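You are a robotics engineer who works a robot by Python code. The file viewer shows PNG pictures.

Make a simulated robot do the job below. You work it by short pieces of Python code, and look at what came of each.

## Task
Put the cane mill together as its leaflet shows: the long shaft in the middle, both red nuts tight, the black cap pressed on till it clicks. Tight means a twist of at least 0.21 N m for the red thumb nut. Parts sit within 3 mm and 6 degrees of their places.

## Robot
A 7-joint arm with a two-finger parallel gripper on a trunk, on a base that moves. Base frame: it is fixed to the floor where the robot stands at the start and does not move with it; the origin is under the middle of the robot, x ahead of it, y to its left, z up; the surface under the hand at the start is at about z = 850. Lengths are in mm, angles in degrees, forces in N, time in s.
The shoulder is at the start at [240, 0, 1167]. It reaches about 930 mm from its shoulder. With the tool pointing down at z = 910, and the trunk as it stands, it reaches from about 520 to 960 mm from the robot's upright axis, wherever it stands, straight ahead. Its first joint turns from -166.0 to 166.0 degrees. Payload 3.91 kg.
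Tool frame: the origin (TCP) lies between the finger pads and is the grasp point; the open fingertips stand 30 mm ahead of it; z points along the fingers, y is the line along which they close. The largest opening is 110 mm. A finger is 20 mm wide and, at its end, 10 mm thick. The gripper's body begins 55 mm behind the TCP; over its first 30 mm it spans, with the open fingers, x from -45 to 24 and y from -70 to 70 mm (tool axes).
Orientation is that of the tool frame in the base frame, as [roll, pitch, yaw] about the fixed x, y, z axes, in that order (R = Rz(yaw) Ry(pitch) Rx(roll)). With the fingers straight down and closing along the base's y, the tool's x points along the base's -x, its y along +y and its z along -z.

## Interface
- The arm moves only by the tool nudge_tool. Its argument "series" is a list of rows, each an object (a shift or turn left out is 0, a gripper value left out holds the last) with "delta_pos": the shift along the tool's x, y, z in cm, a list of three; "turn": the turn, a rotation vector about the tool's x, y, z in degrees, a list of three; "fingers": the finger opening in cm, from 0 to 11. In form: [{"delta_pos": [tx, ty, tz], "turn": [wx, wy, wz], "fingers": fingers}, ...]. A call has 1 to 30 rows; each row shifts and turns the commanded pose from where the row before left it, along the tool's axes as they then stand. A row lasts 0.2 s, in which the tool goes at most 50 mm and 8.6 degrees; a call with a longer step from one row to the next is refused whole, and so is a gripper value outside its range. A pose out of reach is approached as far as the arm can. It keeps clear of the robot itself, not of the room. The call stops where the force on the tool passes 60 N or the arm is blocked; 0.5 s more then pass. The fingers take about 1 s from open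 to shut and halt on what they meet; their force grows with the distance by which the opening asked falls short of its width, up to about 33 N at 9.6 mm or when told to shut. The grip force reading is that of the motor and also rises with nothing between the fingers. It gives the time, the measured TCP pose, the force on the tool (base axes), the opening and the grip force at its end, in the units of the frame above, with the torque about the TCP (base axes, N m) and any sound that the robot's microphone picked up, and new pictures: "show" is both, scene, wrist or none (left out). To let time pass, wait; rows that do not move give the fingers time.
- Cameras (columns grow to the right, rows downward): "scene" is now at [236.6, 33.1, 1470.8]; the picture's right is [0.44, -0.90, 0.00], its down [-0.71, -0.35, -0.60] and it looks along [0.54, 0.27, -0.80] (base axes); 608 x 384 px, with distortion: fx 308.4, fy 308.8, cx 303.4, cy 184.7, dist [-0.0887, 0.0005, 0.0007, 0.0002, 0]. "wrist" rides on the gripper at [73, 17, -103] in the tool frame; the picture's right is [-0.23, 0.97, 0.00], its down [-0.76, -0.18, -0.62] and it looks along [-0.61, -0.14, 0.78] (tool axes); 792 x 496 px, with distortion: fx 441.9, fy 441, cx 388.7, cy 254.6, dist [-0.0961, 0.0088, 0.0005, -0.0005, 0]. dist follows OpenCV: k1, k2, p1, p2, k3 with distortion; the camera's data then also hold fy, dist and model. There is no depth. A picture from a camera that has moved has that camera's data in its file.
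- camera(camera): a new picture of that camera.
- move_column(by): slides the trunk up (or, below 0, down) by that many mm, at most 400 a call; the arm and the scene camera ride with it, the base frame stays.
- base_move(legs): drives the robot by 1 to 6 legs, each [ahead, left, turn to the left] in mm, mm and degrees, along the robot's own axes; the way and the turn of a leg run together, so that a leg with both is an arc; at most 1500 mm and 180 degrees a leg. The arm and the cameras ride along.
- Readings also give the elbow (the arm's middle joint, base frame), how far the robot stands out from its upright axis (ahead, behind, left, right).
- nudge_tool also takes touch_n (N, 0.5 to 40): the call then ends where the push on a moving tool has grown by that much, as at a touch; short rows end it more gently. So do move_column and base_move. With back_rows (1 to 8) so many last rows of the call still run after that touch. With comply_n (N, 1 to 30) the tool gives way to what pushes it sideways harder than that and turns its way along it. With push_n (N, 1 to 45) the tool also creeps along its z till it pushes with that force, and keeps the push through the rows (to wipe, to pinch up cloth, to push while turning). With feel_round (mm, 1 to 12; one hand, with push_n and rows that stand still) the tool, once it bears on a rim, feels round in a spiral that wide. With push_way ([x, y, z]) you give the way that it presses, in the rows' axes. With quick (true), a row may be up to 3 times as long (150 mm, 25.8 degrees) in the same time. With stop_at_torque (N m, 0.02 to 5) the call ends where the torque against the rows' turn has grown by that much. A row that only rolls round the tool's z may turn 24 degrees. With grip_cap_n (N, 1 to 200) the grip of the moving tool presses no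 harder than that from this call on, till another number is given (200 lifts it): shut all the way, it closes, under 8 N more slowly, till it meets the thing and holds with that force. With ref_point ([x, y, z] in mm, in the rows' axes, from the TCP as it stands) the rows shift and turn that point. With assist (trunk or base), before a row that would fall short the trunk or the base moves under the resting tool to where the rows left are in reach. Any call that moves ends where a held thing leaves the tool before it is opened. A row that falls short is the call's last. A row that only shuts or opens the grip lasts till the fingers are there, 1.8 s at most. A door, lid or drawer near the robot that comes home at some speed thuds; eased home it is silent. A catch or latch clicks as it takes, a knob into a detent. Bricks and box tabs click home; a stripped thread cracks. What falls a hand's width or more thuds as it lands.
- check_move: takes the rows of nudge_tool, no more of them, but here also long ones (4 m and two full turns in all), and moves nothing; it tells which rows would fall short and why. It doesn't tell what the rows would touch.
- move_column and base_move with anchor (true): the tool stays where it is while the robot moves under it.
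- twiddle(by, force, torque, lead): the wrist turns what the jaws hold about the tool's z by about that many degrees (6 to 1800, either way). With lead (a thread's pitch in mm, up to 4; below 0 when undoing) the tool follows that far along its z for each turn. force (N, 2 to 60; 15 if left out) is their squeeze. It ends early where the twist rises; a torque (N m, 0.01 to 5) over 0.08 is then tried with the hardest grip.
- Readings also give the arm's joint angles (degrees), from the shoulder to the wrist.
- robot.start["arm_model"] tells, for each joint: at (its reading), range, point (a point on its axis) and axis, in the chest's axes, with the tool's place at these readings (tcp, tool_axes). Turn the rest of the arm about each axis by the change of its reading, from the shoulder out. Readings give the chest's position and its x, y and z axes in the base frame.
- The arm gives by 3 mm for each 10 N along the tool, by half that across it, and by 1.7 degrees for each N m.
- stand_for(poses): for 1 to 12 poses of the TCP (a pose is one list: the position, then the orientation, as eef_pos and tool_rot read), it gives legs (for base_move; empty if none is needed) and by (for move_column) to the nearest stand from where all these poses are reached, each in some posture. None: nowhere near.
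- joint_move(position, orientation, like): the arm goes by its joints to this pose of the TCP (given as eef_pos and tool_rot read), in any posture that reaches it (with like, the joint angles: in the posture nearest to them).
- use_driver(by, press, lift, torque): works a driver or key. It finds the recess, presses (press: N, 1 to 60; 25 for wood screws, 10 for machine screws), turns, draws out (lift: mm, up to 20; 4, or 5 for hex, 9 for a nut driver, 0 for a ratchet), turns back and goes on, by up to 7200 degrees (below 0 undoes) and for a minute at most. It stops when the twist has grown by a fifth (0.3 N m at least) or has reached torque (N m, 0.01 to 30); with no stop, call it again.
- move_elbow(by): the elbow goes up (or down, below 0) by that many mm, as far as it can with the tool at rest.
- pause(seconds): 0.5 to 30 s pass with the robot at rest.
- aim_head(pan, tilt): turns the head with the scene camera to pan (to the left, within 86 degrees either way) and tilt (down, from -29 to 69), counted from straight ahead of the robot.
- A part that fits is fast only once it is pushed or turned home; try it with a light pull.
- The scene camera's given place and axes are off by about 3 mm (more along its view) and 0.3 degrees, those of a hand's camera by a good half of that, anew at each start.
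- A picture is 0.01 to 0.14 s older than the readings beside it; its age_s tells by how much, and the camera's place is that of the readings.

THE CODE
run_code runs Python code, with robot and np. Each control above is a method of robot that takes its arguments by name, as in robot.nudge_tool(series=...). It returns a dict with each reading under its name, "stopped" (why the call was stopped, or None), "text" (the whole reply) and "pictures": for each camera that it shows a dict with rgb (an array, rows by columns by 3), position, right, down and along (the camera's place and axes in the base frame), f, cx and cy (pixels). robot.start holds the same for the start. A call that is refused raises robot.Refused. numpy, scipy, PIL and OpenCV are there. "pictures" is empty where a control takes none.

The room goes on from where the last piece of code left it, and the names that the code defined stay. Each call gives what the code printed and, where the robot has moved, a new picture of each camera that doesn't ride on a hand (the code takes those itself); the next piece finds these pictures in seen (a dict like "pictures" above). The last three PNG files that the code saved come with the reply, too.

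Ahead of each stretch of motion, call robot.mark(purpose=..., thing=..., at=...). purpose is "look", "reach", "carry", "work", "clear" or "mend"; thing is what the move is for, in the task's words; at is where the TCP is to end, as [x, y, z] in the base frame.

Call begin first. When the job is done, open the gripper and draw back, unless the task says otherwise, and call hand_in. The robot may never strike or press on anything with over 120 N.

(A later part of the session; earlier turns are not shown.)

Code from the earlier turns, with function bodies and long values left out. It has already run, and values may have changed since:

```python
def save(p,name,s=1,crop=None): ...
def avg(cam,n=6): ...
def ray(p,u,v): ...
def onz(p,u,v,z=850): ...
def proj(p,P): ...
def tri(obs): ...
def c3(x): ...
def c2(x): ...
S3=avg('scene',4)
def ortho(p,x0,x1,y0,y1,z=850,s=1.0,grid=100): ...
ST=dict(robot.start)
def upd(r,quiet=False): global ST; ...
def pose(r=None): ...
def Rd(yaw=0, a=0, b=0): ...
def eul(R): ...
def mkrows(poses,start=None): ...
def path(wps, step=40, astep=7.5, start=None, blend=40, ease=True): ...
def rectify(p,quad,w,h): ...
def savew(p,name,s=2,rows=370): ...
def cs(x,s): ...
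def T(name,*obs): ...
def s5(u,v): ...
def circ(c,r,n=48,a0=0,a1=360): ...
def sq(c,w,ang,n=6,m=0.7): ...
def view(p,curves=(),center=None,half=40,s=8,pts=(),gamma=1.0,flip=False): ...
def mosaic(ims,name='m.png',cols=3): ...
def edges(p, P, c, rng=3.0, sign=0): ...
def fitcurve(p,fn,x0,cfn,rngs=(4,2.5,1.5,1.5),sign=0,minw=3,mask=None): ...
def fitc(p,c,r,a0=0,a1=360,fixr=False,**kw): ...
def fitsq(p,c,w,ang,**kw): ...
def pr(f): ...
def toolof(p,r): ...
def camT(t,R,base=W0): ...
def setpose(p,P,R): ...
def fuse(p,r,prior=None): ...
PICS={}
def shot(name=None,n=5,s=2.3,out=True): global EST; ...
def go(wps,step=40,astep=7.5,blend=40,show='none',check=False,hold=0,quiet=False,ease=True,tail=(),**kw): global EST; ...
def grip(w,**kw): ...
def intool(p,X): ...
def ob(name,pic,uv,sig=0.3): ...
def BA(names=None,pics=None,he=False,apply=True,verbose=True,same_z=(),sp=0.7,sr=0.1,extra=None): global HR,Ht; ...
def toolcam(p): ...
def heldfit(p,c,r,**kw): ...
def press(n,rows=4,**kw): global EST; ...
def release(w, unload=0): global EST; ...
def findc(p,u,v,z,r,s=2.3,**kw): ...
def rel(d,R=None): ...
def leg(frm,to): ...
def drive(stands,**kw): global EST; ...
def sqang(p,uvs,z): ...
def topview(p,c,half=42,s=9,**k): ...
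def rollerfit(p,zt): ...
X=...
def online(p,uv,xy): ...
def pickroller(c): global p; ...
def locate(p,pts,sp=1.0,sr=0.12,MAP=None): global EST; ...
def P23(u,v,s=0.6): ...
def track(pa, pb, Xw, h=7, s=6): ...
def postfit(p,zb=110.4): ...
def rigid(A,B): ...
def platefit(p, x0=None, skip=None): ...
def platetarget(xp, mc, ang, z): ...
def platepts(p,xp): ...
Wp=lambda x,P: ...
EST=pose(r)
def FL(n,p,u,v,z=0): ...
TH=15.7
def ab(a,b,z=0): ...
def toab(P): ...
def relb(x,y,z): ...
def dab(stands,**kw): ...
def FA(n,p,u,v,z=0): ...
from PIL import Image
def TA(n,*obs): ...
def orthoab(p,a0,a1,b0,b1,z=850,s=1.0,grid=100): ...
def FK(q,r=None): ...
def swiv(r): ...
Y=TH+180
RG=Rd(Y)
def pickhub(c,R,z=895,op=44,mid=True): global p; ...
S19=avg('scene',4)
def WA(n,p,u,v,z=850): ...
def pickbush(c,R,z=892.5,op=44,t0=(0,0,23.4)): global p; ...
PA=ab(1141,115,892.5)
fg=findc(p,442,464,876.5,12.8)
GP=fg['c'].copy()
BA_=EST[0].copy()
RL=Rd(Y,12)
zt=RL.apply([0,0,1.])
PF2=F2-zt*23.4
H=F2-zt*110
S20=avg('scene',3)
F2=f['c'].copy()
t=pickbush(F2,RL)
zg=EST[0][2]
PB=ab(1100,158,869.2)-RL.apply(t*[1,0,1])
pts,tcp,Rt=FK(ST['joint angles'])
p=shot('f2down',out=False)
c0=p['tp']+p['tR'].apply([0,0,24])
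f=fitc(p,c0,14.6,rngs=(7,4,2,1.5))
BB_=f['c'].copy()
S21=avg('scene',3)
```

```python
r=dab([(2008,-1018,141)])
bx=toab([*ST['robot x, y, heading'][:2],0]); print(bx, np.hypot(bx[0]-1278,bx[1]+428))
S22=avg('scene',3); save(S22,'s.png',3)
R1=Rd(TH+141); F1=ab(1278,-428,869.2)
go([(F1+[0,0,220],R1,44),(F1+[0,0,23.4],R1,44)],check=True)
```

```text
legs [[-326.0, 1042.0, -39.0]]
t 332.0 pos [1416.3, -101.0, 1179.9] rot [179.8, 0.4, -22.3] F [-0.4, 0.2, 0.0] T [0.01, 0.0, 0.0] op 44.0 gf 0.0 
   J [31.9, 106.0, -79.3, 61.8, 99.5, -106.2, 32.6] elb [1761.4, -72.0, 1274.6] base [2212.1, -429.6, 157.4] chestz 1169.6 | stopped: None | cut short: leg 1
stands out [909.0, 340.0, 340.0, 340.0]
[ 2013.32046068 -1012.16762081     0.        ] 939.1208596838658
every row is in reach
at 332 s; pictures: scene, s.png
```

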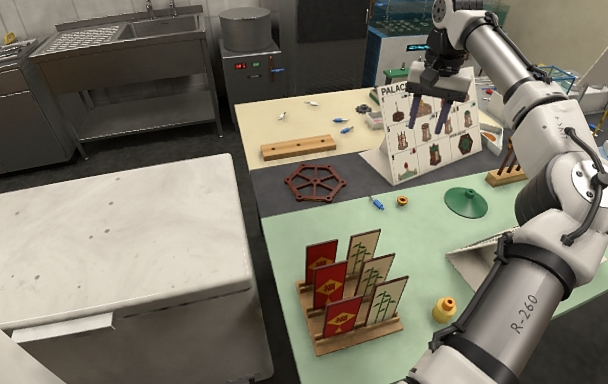

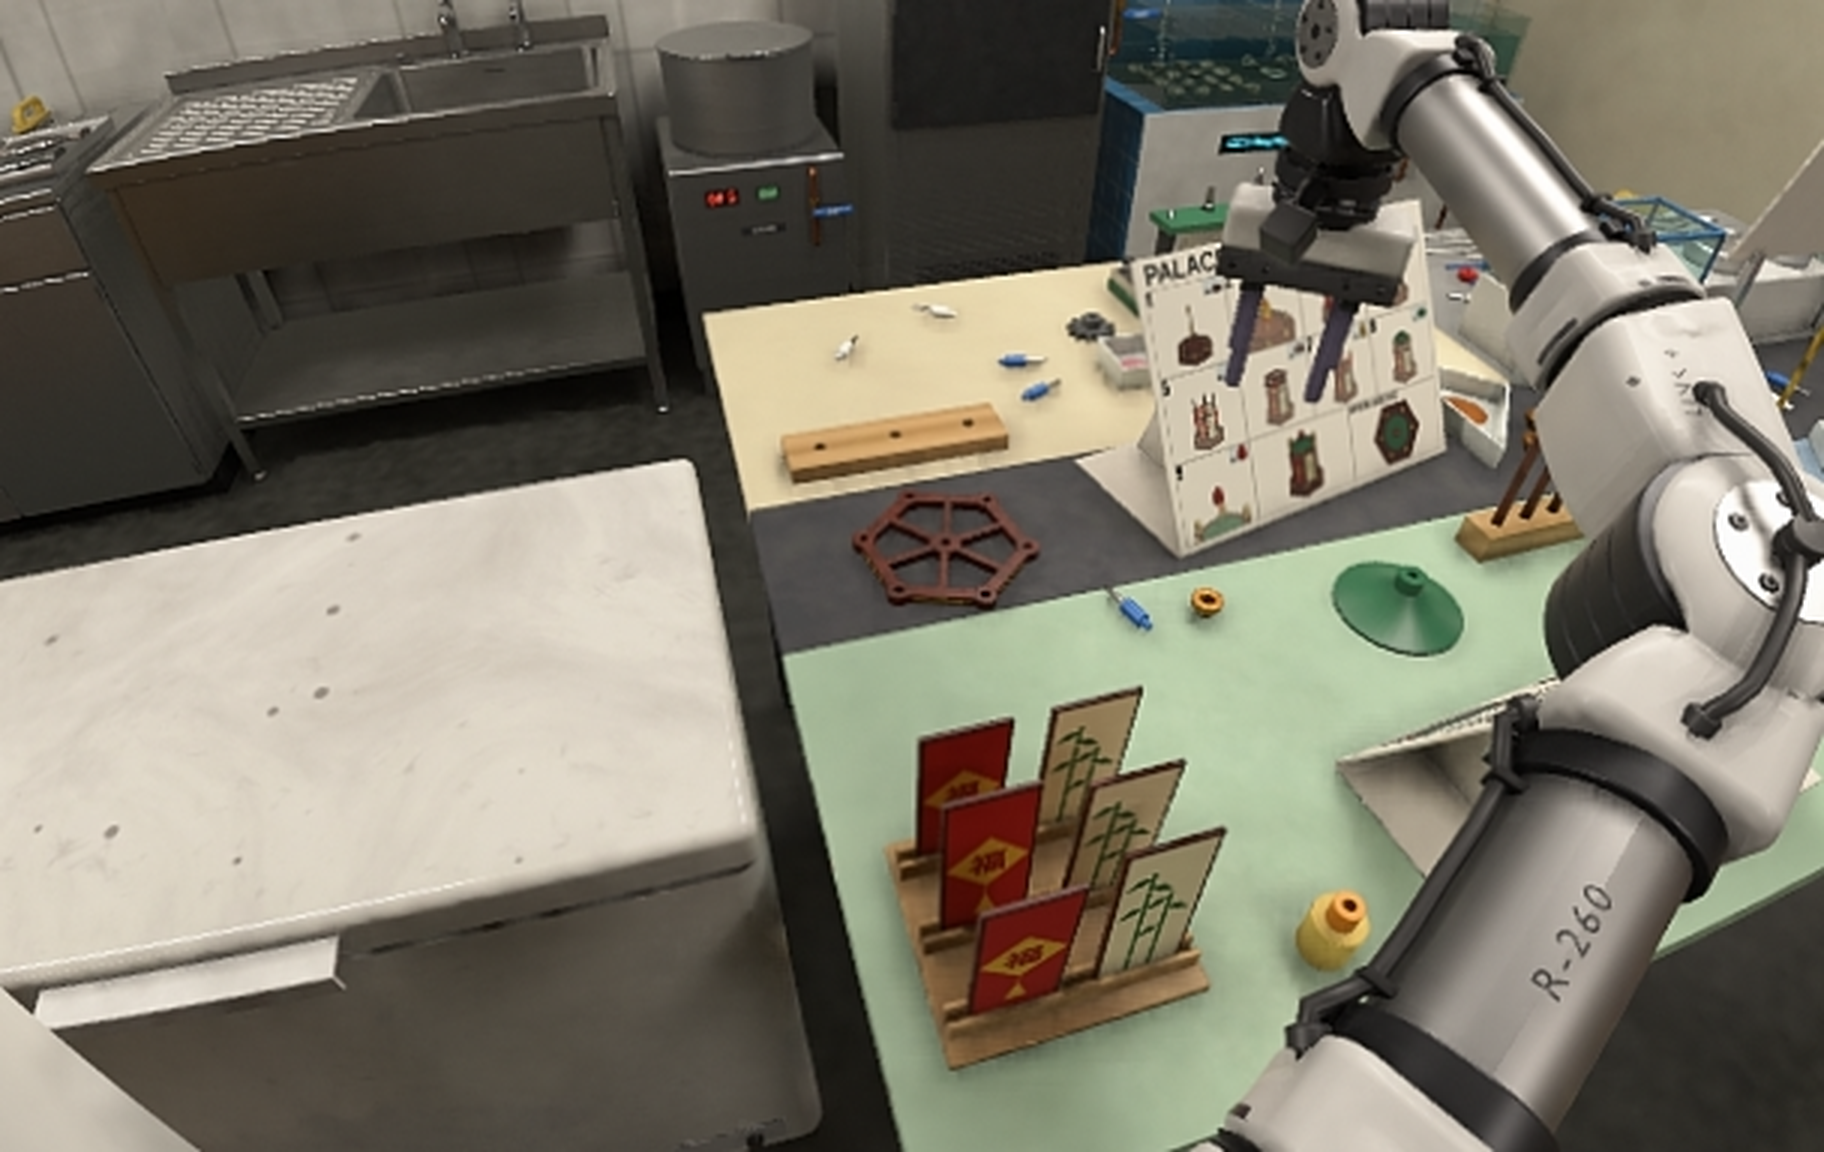

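```python
q=FA('F1',S22,1207,600,869.2)
r=go([(F1+[0,0,190],R1,44),(F1+[0,0,106],R1,44)],step=42,blend=40)
p=shot('f1over')
f=fitc(p,F1,14.6,rngs=(9,5,2.5,1.5)); pr(f); print(toab(f['c']),swiv(ST))
pts,tcp,Rt=FK(ST['joint angles']); print([toab(x).round() for x in pts],toab(tcp).round())
TA('card',(S22,1225,829),(S21,165,596));TA('card',(S22,1186,762),(S21,218,556));TA('card',(S22,1141,688),(S21,275,513));TA('card',(S22,918,738),(S21,210,489))
```

```text
F1 [1282. -435.  869.]
t 333.8 pos [1342.0, -64.7, 979.0] rot [-179.9, -0.1, -23.1] F [0.4, -0.2, 0.2] T [0.0, 0.02, -0.01] op 44.0 gf 0.0 
   J [19.8, 90.4, -87.8, 39.3, 88.5, -91.8, 20.2] elb [1698.6, -116.4, 1176.3] base [2212.1, -429.8, 157.4] chestz 1170.1 | stopped: None | joints allow a turn about the tool's z of: [150.0, -190.0]
shot f1over tool [1342.75  -64.81  978.93] [-179.9, -0.13, -23.23]
{'c': [1346.62, -68.56, 869.2], 'r': 11.11, 'res': 0.38, 'n': 24, 'uv': [390.16, 89.42]}
[1277.82759321 -430.39440924  869.2       ] (701, 90, 14, 0)
[array([1824., -860., 1270.]), array([1824., -860., 1170.]), array([1766., -768., 1171.]), array([1603., -573., 1174.]), array([1505., -503., 1177.]), array([1273., -424., 1184.]), array([1274., -424., 1114.])] [1274. -424.  979.]
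card [1589. -642. 1048.] [[-0.5, -1.4], [-0.5, 0.9]]
card [1543. -641. 1048.] [[-0.4, -1.5], [-0.5, 1.0]]
card [1487. -642. 1048.] [[-0.2, -0.6], [-0.2, 0.4]]
card [1464. -778. 1018.] [[-0.0, -0.1], [-0.0, 0.0]]
at 334 s; pictures: scene, w.png
```

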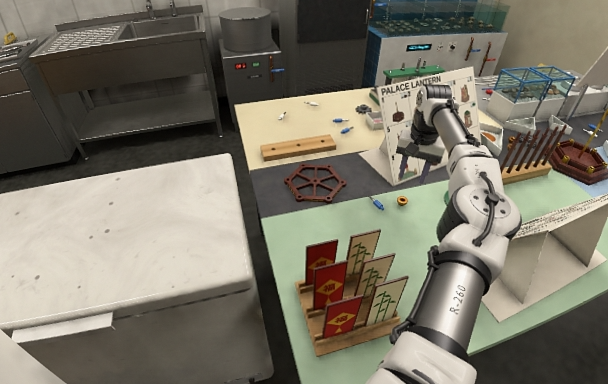

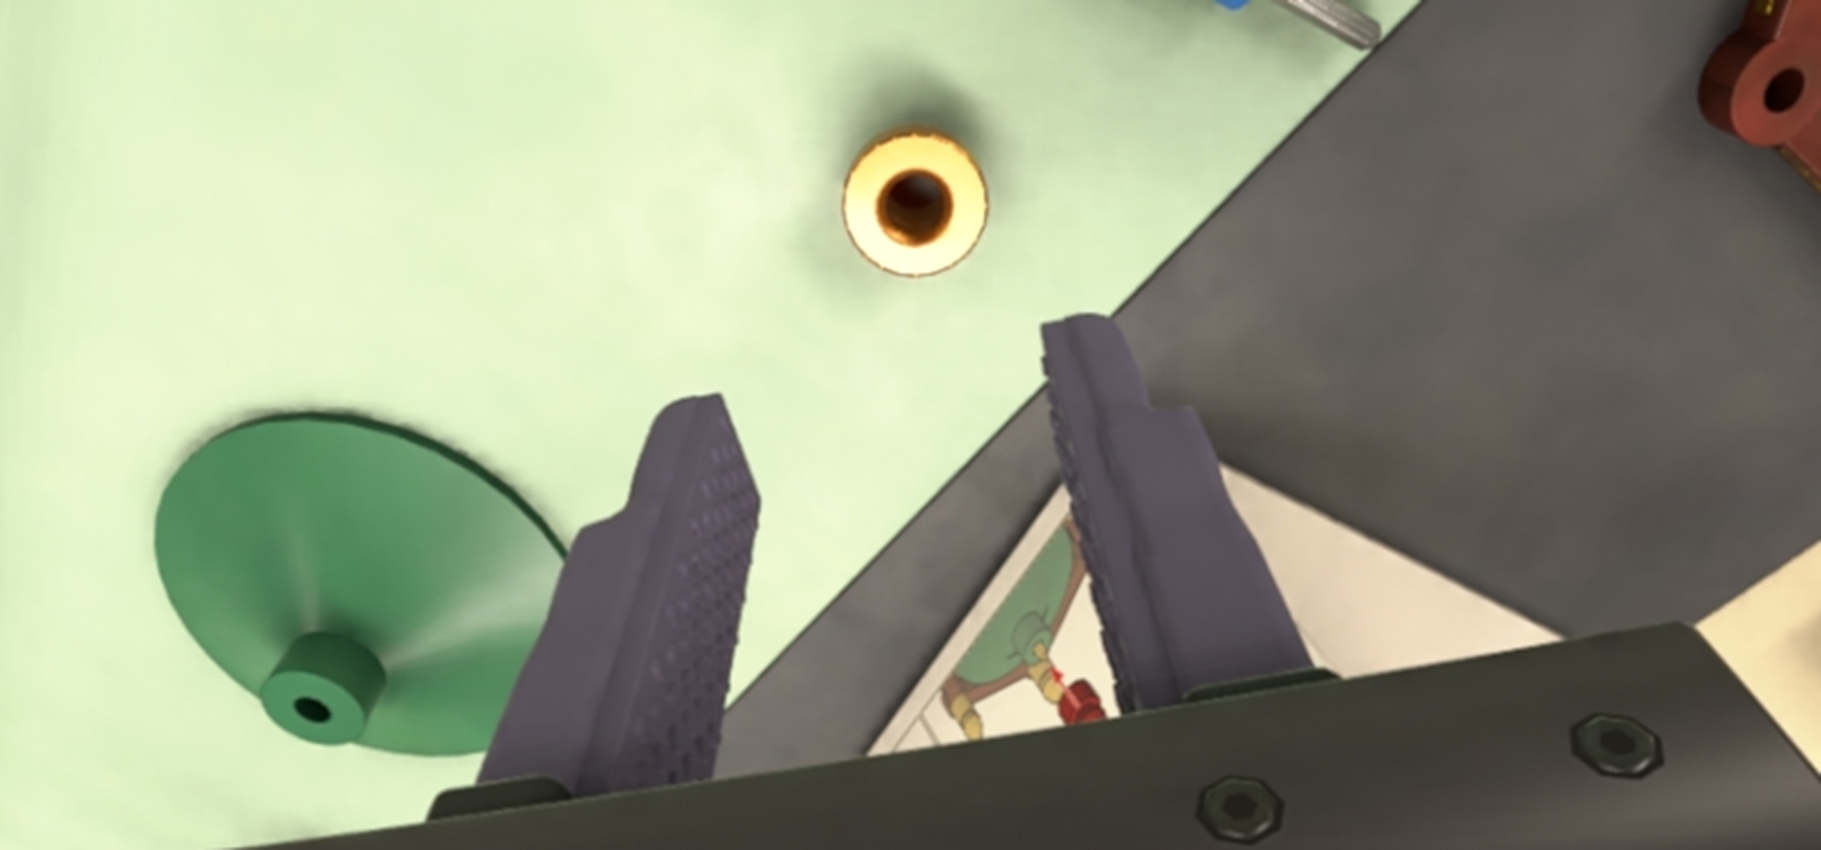

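```python
f=findc(p,915,205,869.2,14.6); F1=f['c'].copy(); print(toab(F1))
t=pickbush(F1,R1); tF1=t.copy()
robot.mark(purpose="carry",thing="bush",at=[float(X['sR'][0]),float(X['sR'][1]),1034.4])
r=go([(F1+[0,0,170],R1),(relb(600,0,1190),Rd(ST['robot x, y, heading'][2]))],step=45,blend=90)
p=shot('f1held'); print(ST['stands out'])
```

```text
{'c': [1344.4, -71.29, 869.2], 'r': 14.4, 'res': 0.03, 'n': 48, 'uv': [397.58, 89.78]}
[1274.94746329 -432.42810972  869.2       ]
t 335.9 pos [1346.7, -73.0, 892.0] rot [179.7, 0.4, -23.4] F [0.2, 0.1, -0.8] T [0.03, 0.0, 0.0] op 44.0 gf 0.1 
   J [20.9, 83.8, -90.8, 42.2, 86.4, -84.6, 22.3] elb [1706.0, -113.4, 1131.5] base [2212.1, -429.8, 157.4] chestz 1170.1 | stopped: None | joints allow a turn about the tool's z of: [150.0, -190.0]
shot pre tool [1347.63  -72.87  891.98] [179.78, 0.3, -23.35]
{'c': [1346.95, -71.19, 869.2], 'r': 16.22, 'res': 0.51, 'n': 33, 'uv': [384.69, 195.64]}
[-1.17290881 -1.358202   22.77812598]
Traceback (most recent call last):
  File "code125", line 2, in <module>
    t=pickbush(F1,R1); tF1=t.copy()
  File "code119", line 10, in pickbush
    savew(p,'w.png',2.3); raise Exception('bush not between the fingers')
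                          ^^^^^^^^^^^^^^^^^^^^^^^^^^^^^^^^^^^^^^^^^^^^^^^
Exception: bush not between the fingers
at 336 s; pictures: scene, w.png
```

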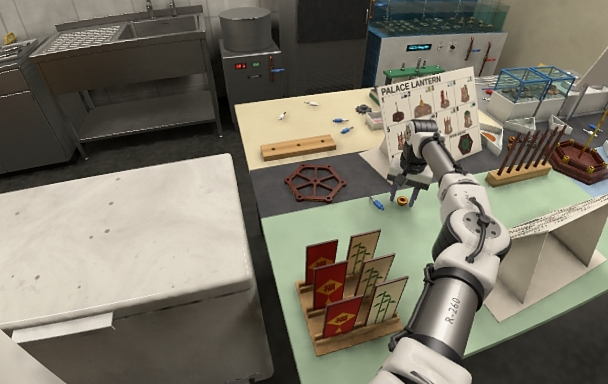

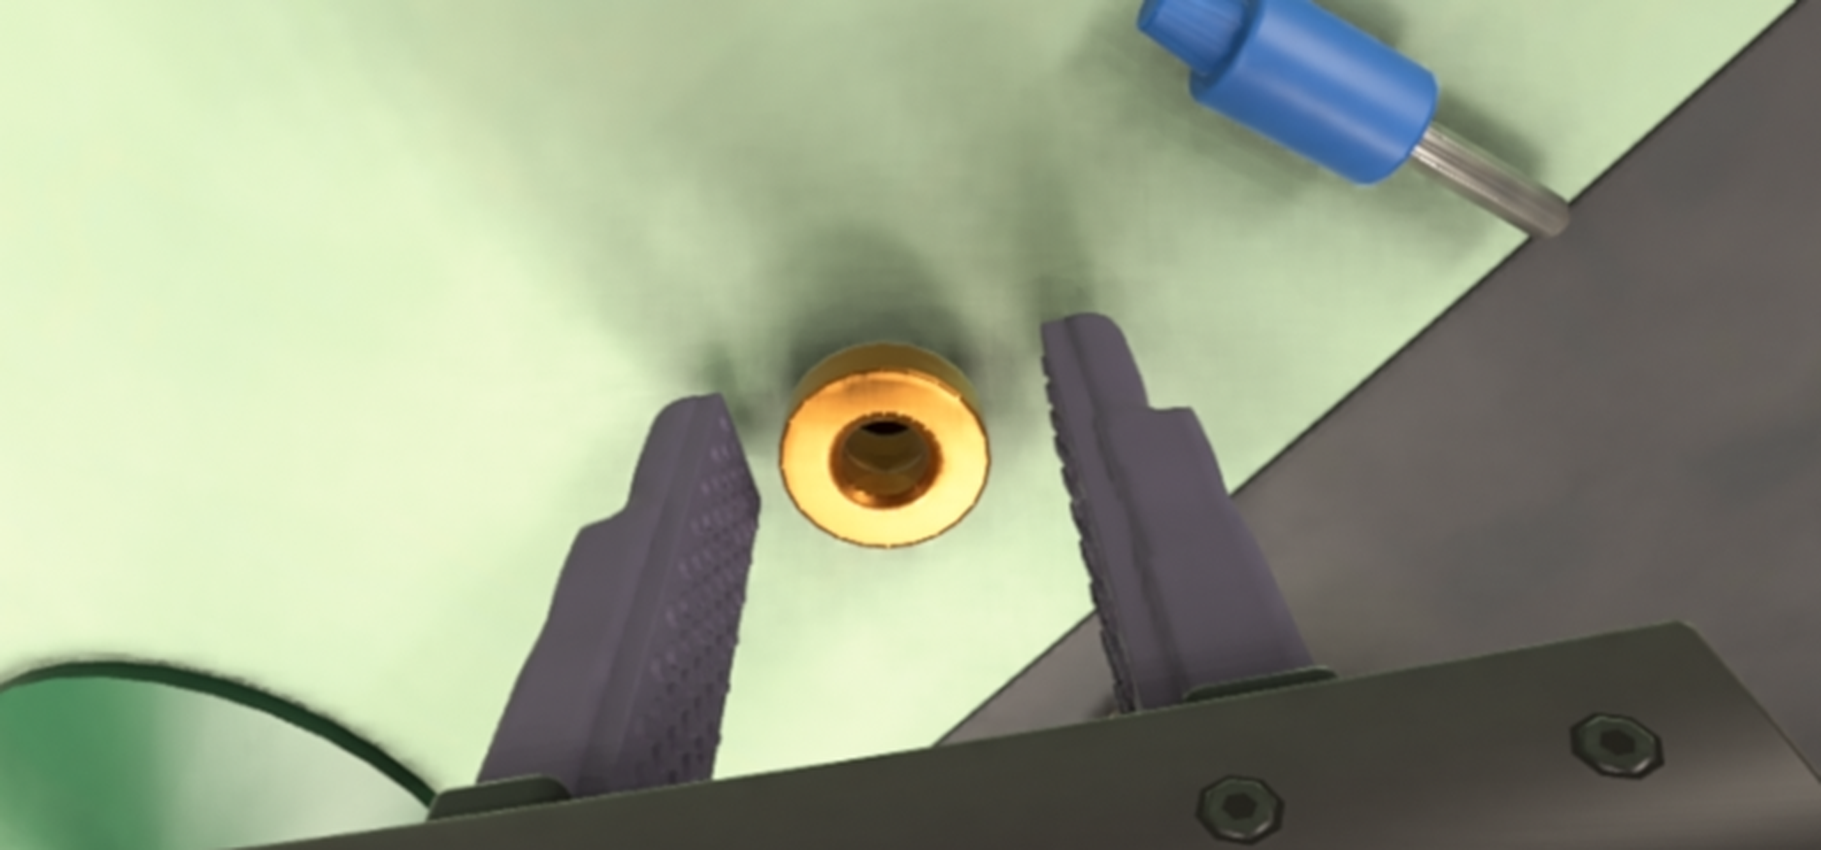

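```python
f=findc(p,885,459,869.2,14.6,rngs=(3,2,1.5)); t=intool(p,f['c']); print(t); tF1=t.copy()
assert np.abs(t[:2]).max()<4.5
r=grip(0); assert 25<r['opening']<30
robot.mark(purpose="carry",thing="bush",at=[float(X['sR'][0]),float(X['sR'][1]),1034.4])
r=go([(F1+[0,0,200],R1),(relb(600,0,1190),Rd(ST['robot x, y, heading'][2]))],step=45,blend=90)
p=shot('f1held'); print(ST['stands out'])
```

```text
{'c': [1345.32, -69.8, 869.2], 'r': 14.41, 'res': 0.13, 'n': 47, 'uv': [384.27, 201.26]}
[-3.22098445 -1.98748149 22.78659429]
t 336.7 pos [1346.8, -72.9, 892.1] rot [179.7, 0.4, -23.4] F [-0.1, -0.5, 0.0] T [0.02, 0.04, 0.01] op 28.9 gf 33.2 
   J [20.9, 83.8, -90.8, 42.2, 86.4, -84.6, 22.3] elb [1706.0, -113.4, 1131.5] base [2212.1, -429.8, 157.4] chestz 1170.1 | stopped: None | mean force: [0.28, 0.6, 0.03] joints allow a turn about the tool's z of: [150.0, -190.0]
t 339.8 pos [1655.5, -199.9, 1190.3] rot [-179.9, -0.2, -22.9] F [-0.4, -0.3, 0.0] T [0.02, 0.01, 0.02] op 28.9 gf 33.3 
   J [64.5, 108.4, -63.0, 119.2, 120.0, -103.0, 62.9] elb [1942.1, -2.2, 1298.3] base [2212.1, -429.8, 157.4] chestz 1170.1 | stopped: None | joints allow a turn about the tool's z of: [60.0, -240.0]
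shot f1held tool [1657.24 -200.14 1190.4 ] [-179.92, -0.21, -22.86]
[649.0, 340.0, 340.0, 357.0]
at 340 s; pictures: scene, w.png
```

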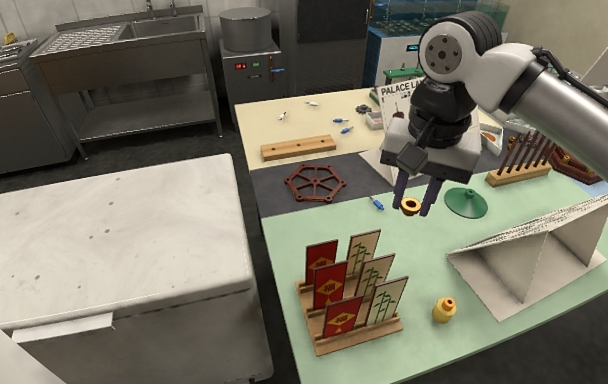

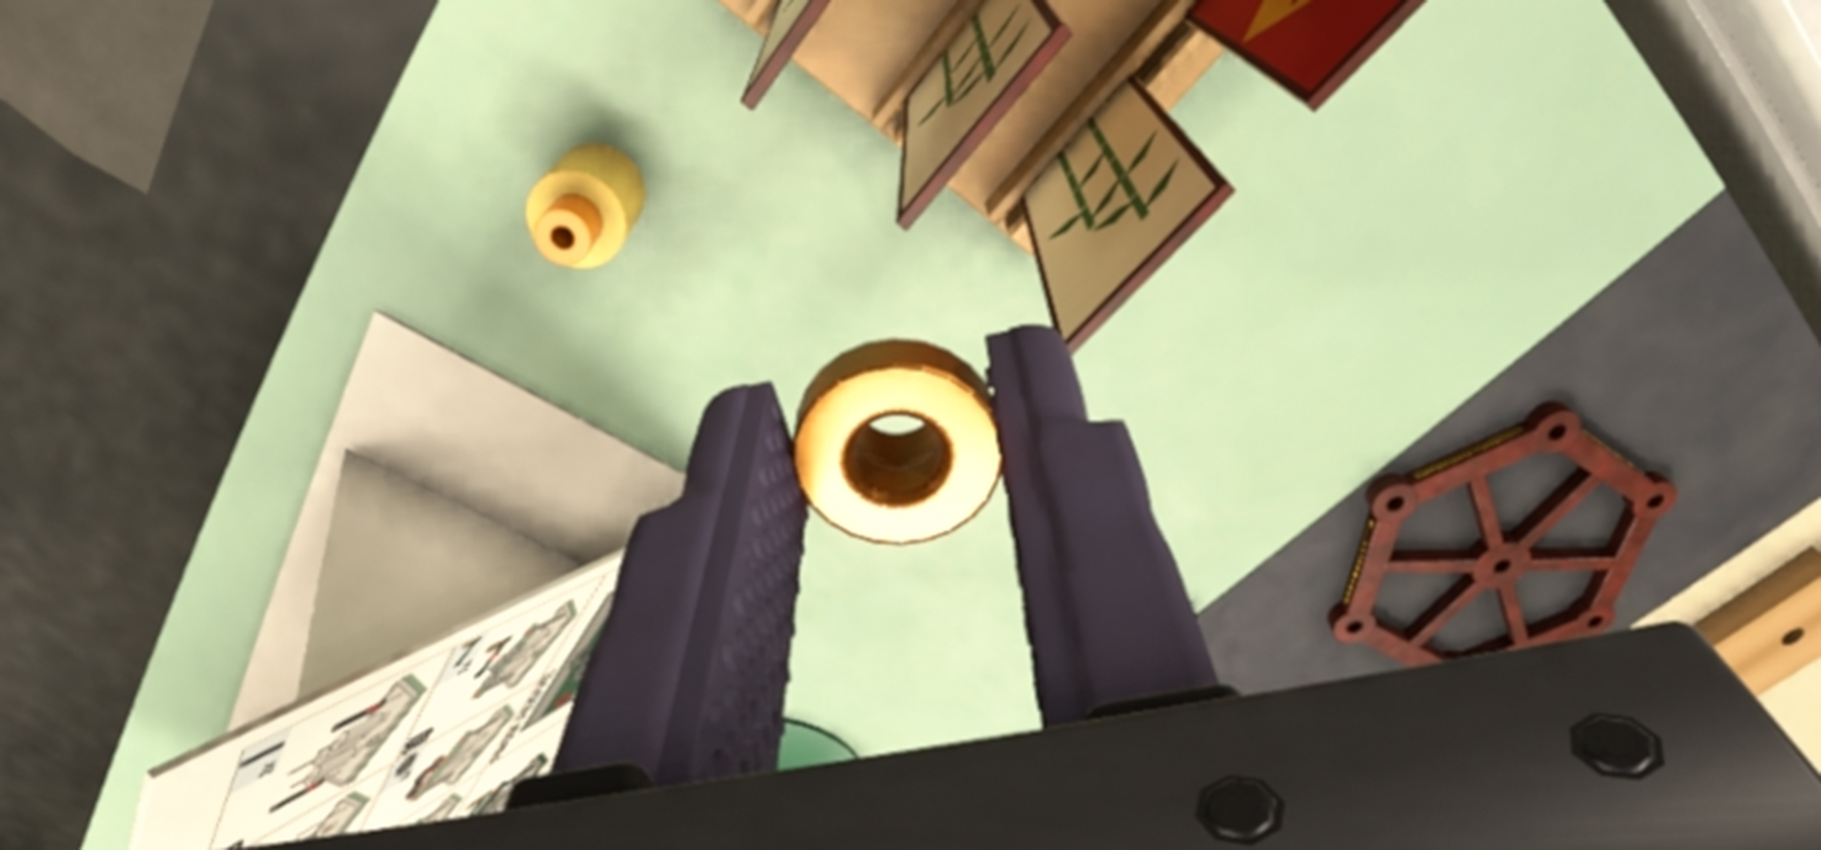

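```python
t0=ST['clock']
r=dab([(1950,-1750,141),(1400,-2245,80),(800,-2240,75),(170,-1700,3),(150,-300,0)])
print(ST['clock']-t0, toab([*ST['robot x, y, heading'][:2],0]))
S23=avg('scene',4); save(S23,'s.png',3)
```

```text
legs [[-411.0, 616.0, -1.0], [-284.0, 722.0, -61.0], [-125.0, 587.0, -5.0], [-160.0, 872.0, -72.0], [17.0, 1400.0, -3.0]]
t 372.6 pos [838.1, -97.7, 1190.0] rot [179.9, -0.3, -165.5] F [-0.1, 0.1, -0.6] T [0.0, 0.03, 0.01] op 28.8 gf 33.0 
   J [64.4, 108.3, -63.1, 119.1, 119.9, -102.9, 62.9] elb [733.4, -431.9, 1300.1] base [259.4, -256.2, 14.9] chestz 1169.8 | stopped: None | cut short: leg 2, 4
stands out [650.0, 340.0, 340.0, 356.0]
32.80000000000001 [ 180.39440476 -316.83538112    0.        ]
at 373 s; pictures: scene, s.png
```

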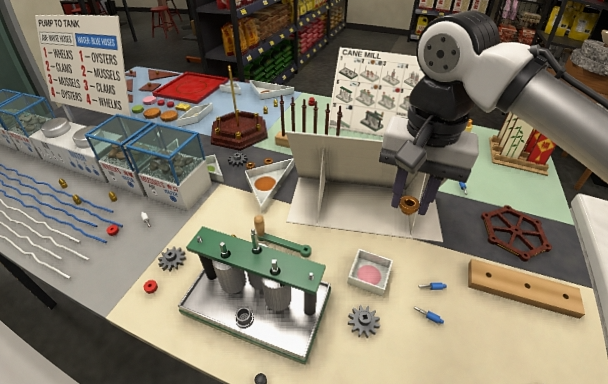

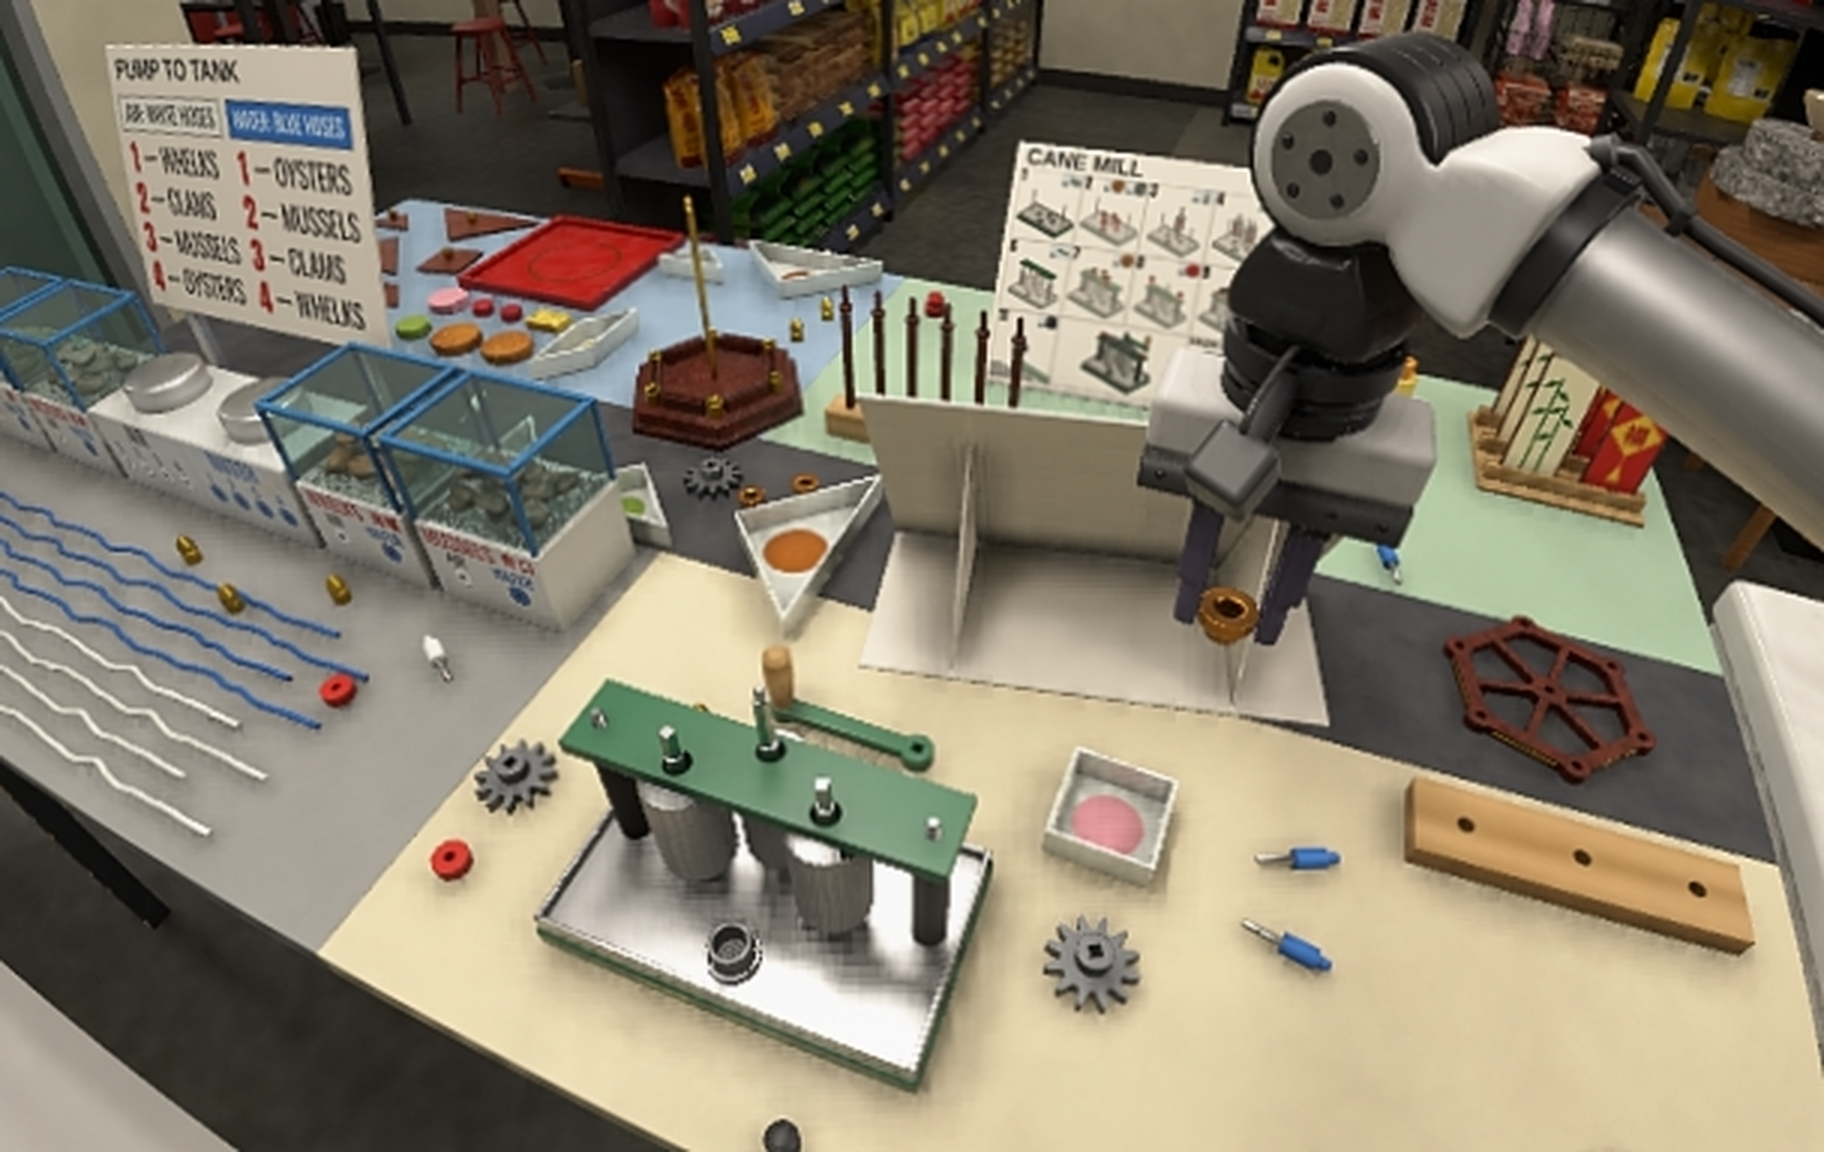

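```python
FA('edge',S23,320,955,850);FA('edge',S23,690,1148,850);FA('edge',S23,0,757,850)
FA('tank foot',S23,560,630,850);FA('tank foot back',S23,635,548,850)
TA('tank top back R',(S23,596,400),(S21,1437,440)); TA('tank top front R',(S23,511,470),(S21,1468,366))
for n,u,v,z in [('rodL',598,715,1012),('rodR',932,822,1012),('sL',668,733,1032),('sR',822,785,1032),('sM',757,690,1065)]:
    FA(n,S23,u,v,z); print('   map',toab(X[n]).round(1))
FA('gear',S23,715,466,876.5);FA('A',S23,805,481,869);FA('B',S23,751,494,869);FA('cap',S23,782,1132,867);FA('nut1',S23,450,858,866);FA('nut2',S23,338,687,866)
print(X)
```

```text
edge [531. 211. 850.]
edge [ 529. -103.  850.]
edge [533. 644. 850.]
tank foot [868. 241. 850.]
tank foot back [995. 240. 850.]
tank top back R [ 989.  222. 1030.] [[4.5, 3.0], [5.2, -2.4]]
tank top front R [ 873.  237. 1039.] [[-0.4, -0.3], [-0.4, 0.2]]
rodL [ 702.   36. 1012.]
   map [ 703.5   42.5 1011.9]
rodR [ 708. -194. 1012.]
   map [ 706.7 -194.8 1011.8]
sL [ 695.  -26. 1032.]
   map [693.2 -24.7 890.2]
sR [ 696. -130. 1032.]
   map [ 695.5 -128.7  890.2]
sM [ 723.  -78. 1065.]
   map [724.7 -75.9 890.2]
gear [1120.  212.  876.]
A [1140.  111.  869.]
B [1098.  155.  869.]
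cap [ 556. -155.  867.]
nut1 [629. 162. 866.]
nut2 [723. 376. 866.]
{'sL': array([674.0612729 , 163.83682961, 890.19510031]), 'sM': array([718.16113387, 123.02557097, 890.18925733]), 'sR': array([704.3413372 ,  64.33290925, 890.20968616]), 'drain': array([634.40848476,  97.54031791, 883.01283243]), 'bL': array([674.85237741, 164.77436604, 898.27225943]), 'bR': array([704.36824192,  63.9388935 , 898.27288798]), 'gearR': array([786.52071285, -97.22980085, 876.8327005 ]), 'crank': array([858.19998677, 106.74392851, 863.65058225]), 'bush1': array([858.88883098,  36.34734819, 868.95555889]), 'rodL': array([ 665.75609732,  231.26905398, 1011.86022215]), 'rodR': array([ 733.08077362,    3.72103397, 1011.83086356]), 'handle': array([824.76905596, 226.97227324, 929.89934263]), 'tipM': array([ 718.2,  123. , 1065. ]), 'tipL': array([ 674.3,  164.2, 1032. ]), 'tipR': array([ 704.35,   64.1 , 1032.  ]), 'strT': array([634.7,  98.2, 900. ])}
at 373 s; pictures: none, as the robot has not moved
```

```python
robot.mark(purpose="carry",thing="bush",at=[674.2,164.0,1034.4])
r=dab([(185,165,-3)])
print(toab([*ST['robot x, y, heading'][:2],0]))
R0=Rd(16)
hf,q=heldfit(PICS['f1held'],[-3,-0.4,22.8],14.5,rngs=(4,2.5,1.5)); print(hf['t'],hf['r'],hf['n']); tb=hf['t'].copy()
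tgt=np.array([674.2,164.0,0])-R0.apply(tb*[1,1,0])
r=go([([tgt[0],tgt[1],1150],R0),([tgt[0],tgt[1],1108],R0)],step=40,blend=30)
p=shot('t1over')
hf,q=heldfit(p,tb,14.5,rngs=(4,2.5,1.5)); print(hf['t'],hf['r'],hf['n'])
Image.fromarray(view(p,[circ([674.2,164,1003],10),circ([718.2,123,1003],10),circ([704.3,64.3,1003],10),sq([674.2,164,1032],8,1.3)],center=(460,160),half=(220,130),s=4)).save('a.png')
```

```text
legs [[-11.0, 482.0, -2.0]]
t 376.7 pos [716.7, 352.3, 1190.0] rot [-179.8, -0.2, -167.3] F [0.1, 0.1, -0.8] T [-0.02, 0.02, 0.02] op 28.8 gf 32.6 
   J [64.4, 108.3, -63.1, 119.1, 119.9, -102.9, 62.9] elb [599.9, 18.7, 1297.9] base [133.2, 215.3, 12.8] chestz 1169.9 | stopped: None | 
stands out [650.0, 340.0, 340.0, 356.0]
[186.49081664 171.2235536    0.        ]
[-3.09885245 -0.09193384 22.8       ] 14.343477463371851 48
t 378.9 pos [670.9, 162.6, 1112.5] rot [-179.8, 0.1, -164.2] F [0.2, 0.3, -0.8] T [-0.02, 0.04, 0.01] op 28.8 gf 32.6 
   J [101.6, 102.9, -68.6, 132.8, 113.9, -96.1, 32.0] elb [406.9, -82.4, 1262.4] base [133.2, 215.2, 12.8] chestz 1170.1 | stopped: None | joints allow a turn about the tool's z of: [50.0, -210.0]
shot t1over tool [ 671.13  162.15 1112.19] [-179.88, 0.08, -164.22]
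[-3.2120376  -0.27084422 22.8       ] 14.777451989846497 40
at 379 s; pictures: scene, w.png, a.png
```

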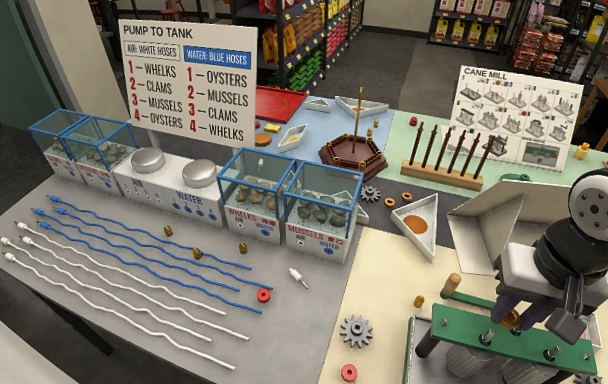

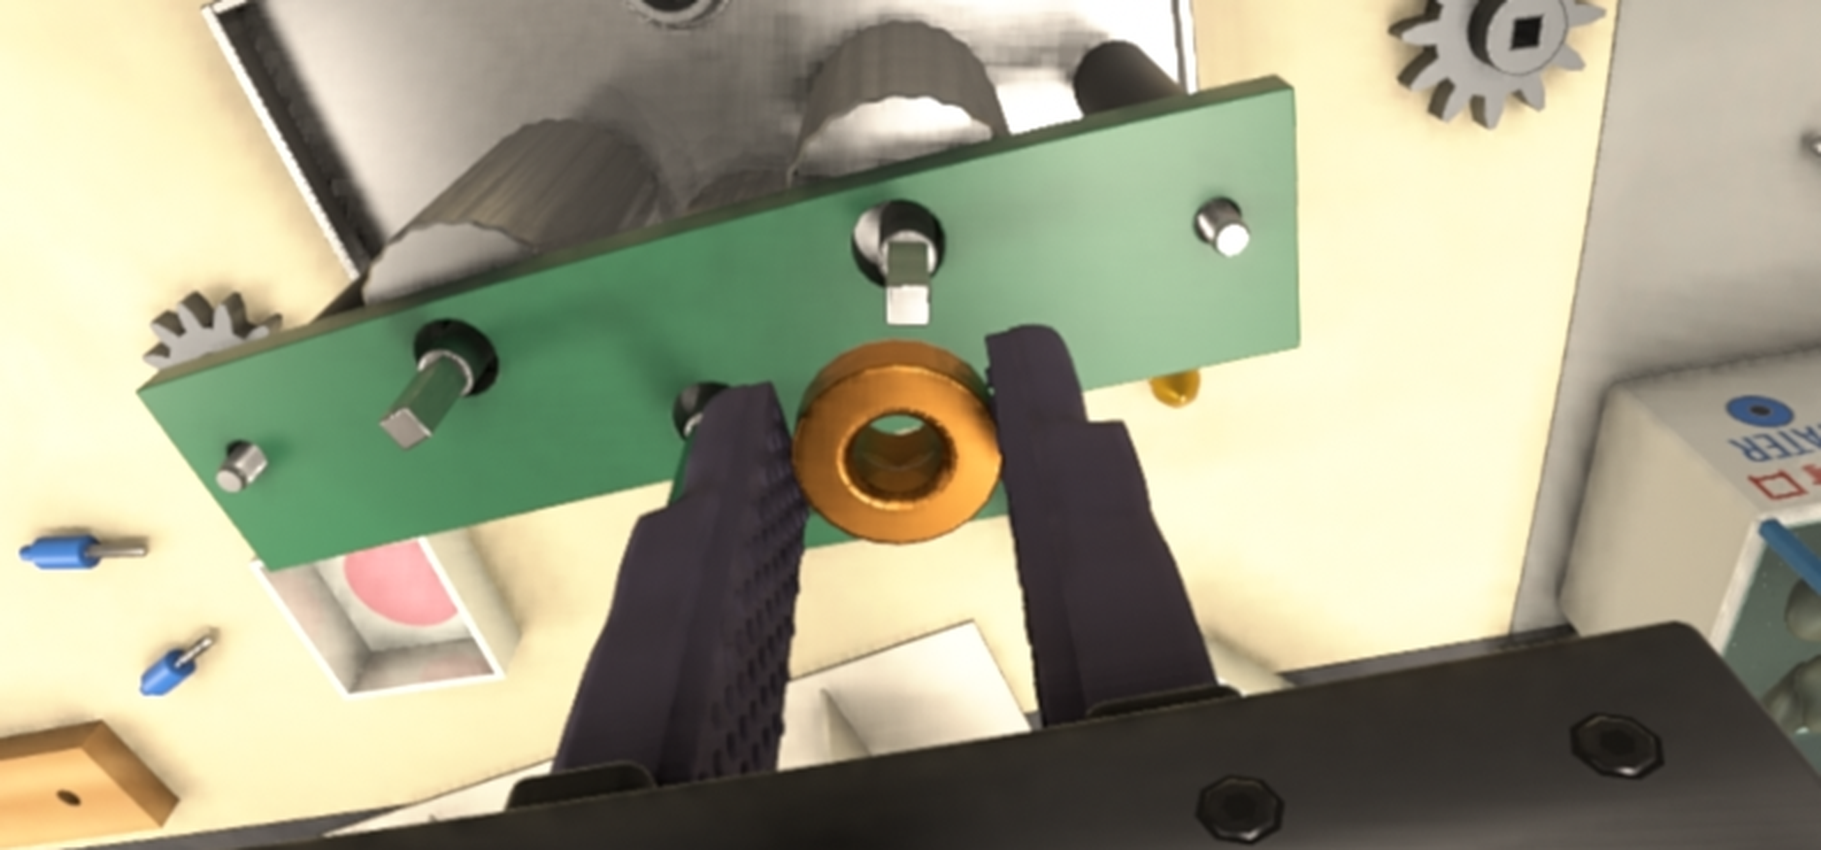

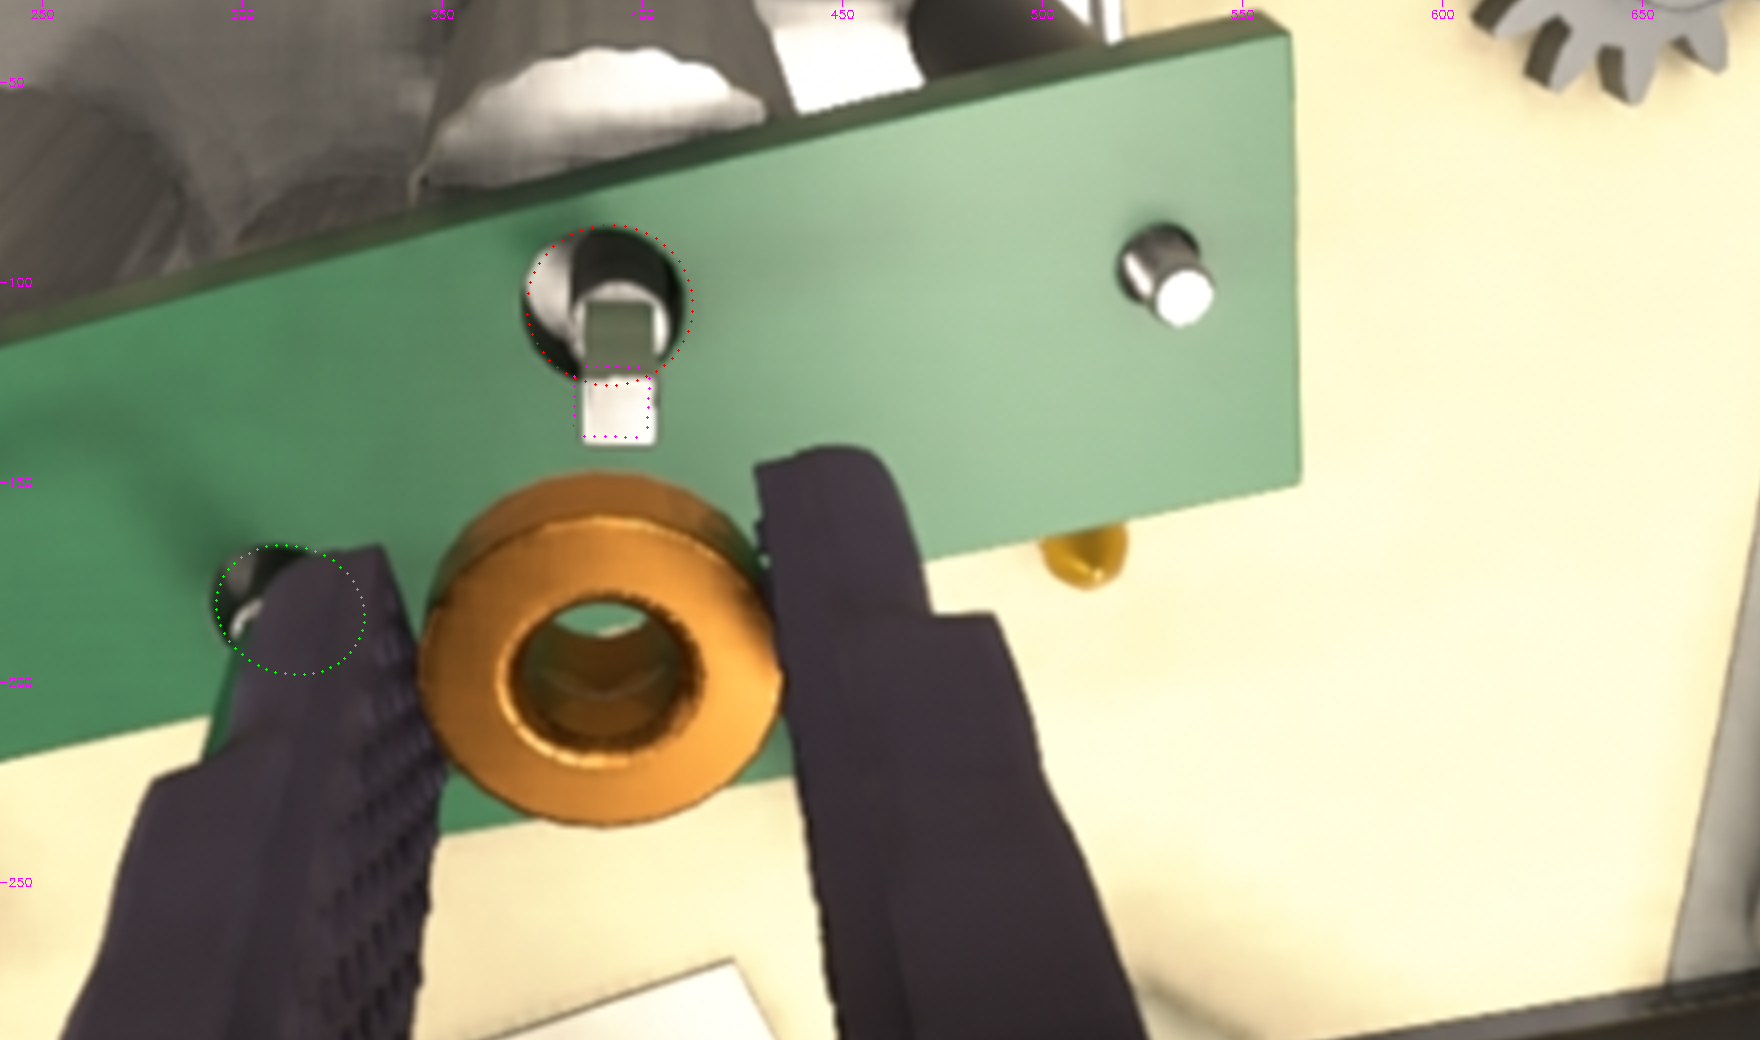

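```python
fh=fitc(p,onz(p,390,105.5,1003),10,rngs=(3,2,1.5)); pr(fh)
fs=fitsq(p,onz(p,394,131.5,1032),8,1.3,rngs=(3,2,1.5)); pr(fs)
fr=fitc(p,onz(p,535,103.5,1012),3.4,rngs=(3,2,1.5)); pr(fr)
hb,q=heldfit(p,tb,7.3,rngs=(3,2,1.5)); print(hb['t'],hb['r'],hb['n'])
hf,q=heldfit(p,tb,14.8,rngs=(2,1.5)); print(hf['t'],hf['r'],hf['n'])
mosaic([view(p,[circ(fh['c'],fh['r']),sq(fs['c'],fs['w'],fs['ang'])],center=(392,115),half=40,s=10),view(q,[circ(hf['c'],hf['r']),circ(hb['c'],hb['r']),circ(hf['c']-[0,0,8],15),circ(hf['c']-[0,0,19.2],6.5)],center=(390,195),half=50,s=8)])
```

```text
{'c': [674.29, 163.21, 1003.0], 'r': 9.82, 'res': 0.12, 'n': 45, 'uv': [390.39, 106.42]}
{'c': [675.26, 164.86, 1032.0], 'w': 7.64, 'ang': 4.05, 'res': 0.13, 'n': 24, 'uv': [394.23, 132.41]}
{'c': [665.89, 230.5, 1012.0], 'r': 3.19, 'res': 0.11, 'n': 48, 'uv': [535.62, 104.06]}
[-3.11712535 -0.432634   22.8       ] 7.3137737946545744 39
[-3.19961191 -0.29538829 22.8       ] 14.77954989867829 42
at 379 s; pictures: m.png
```

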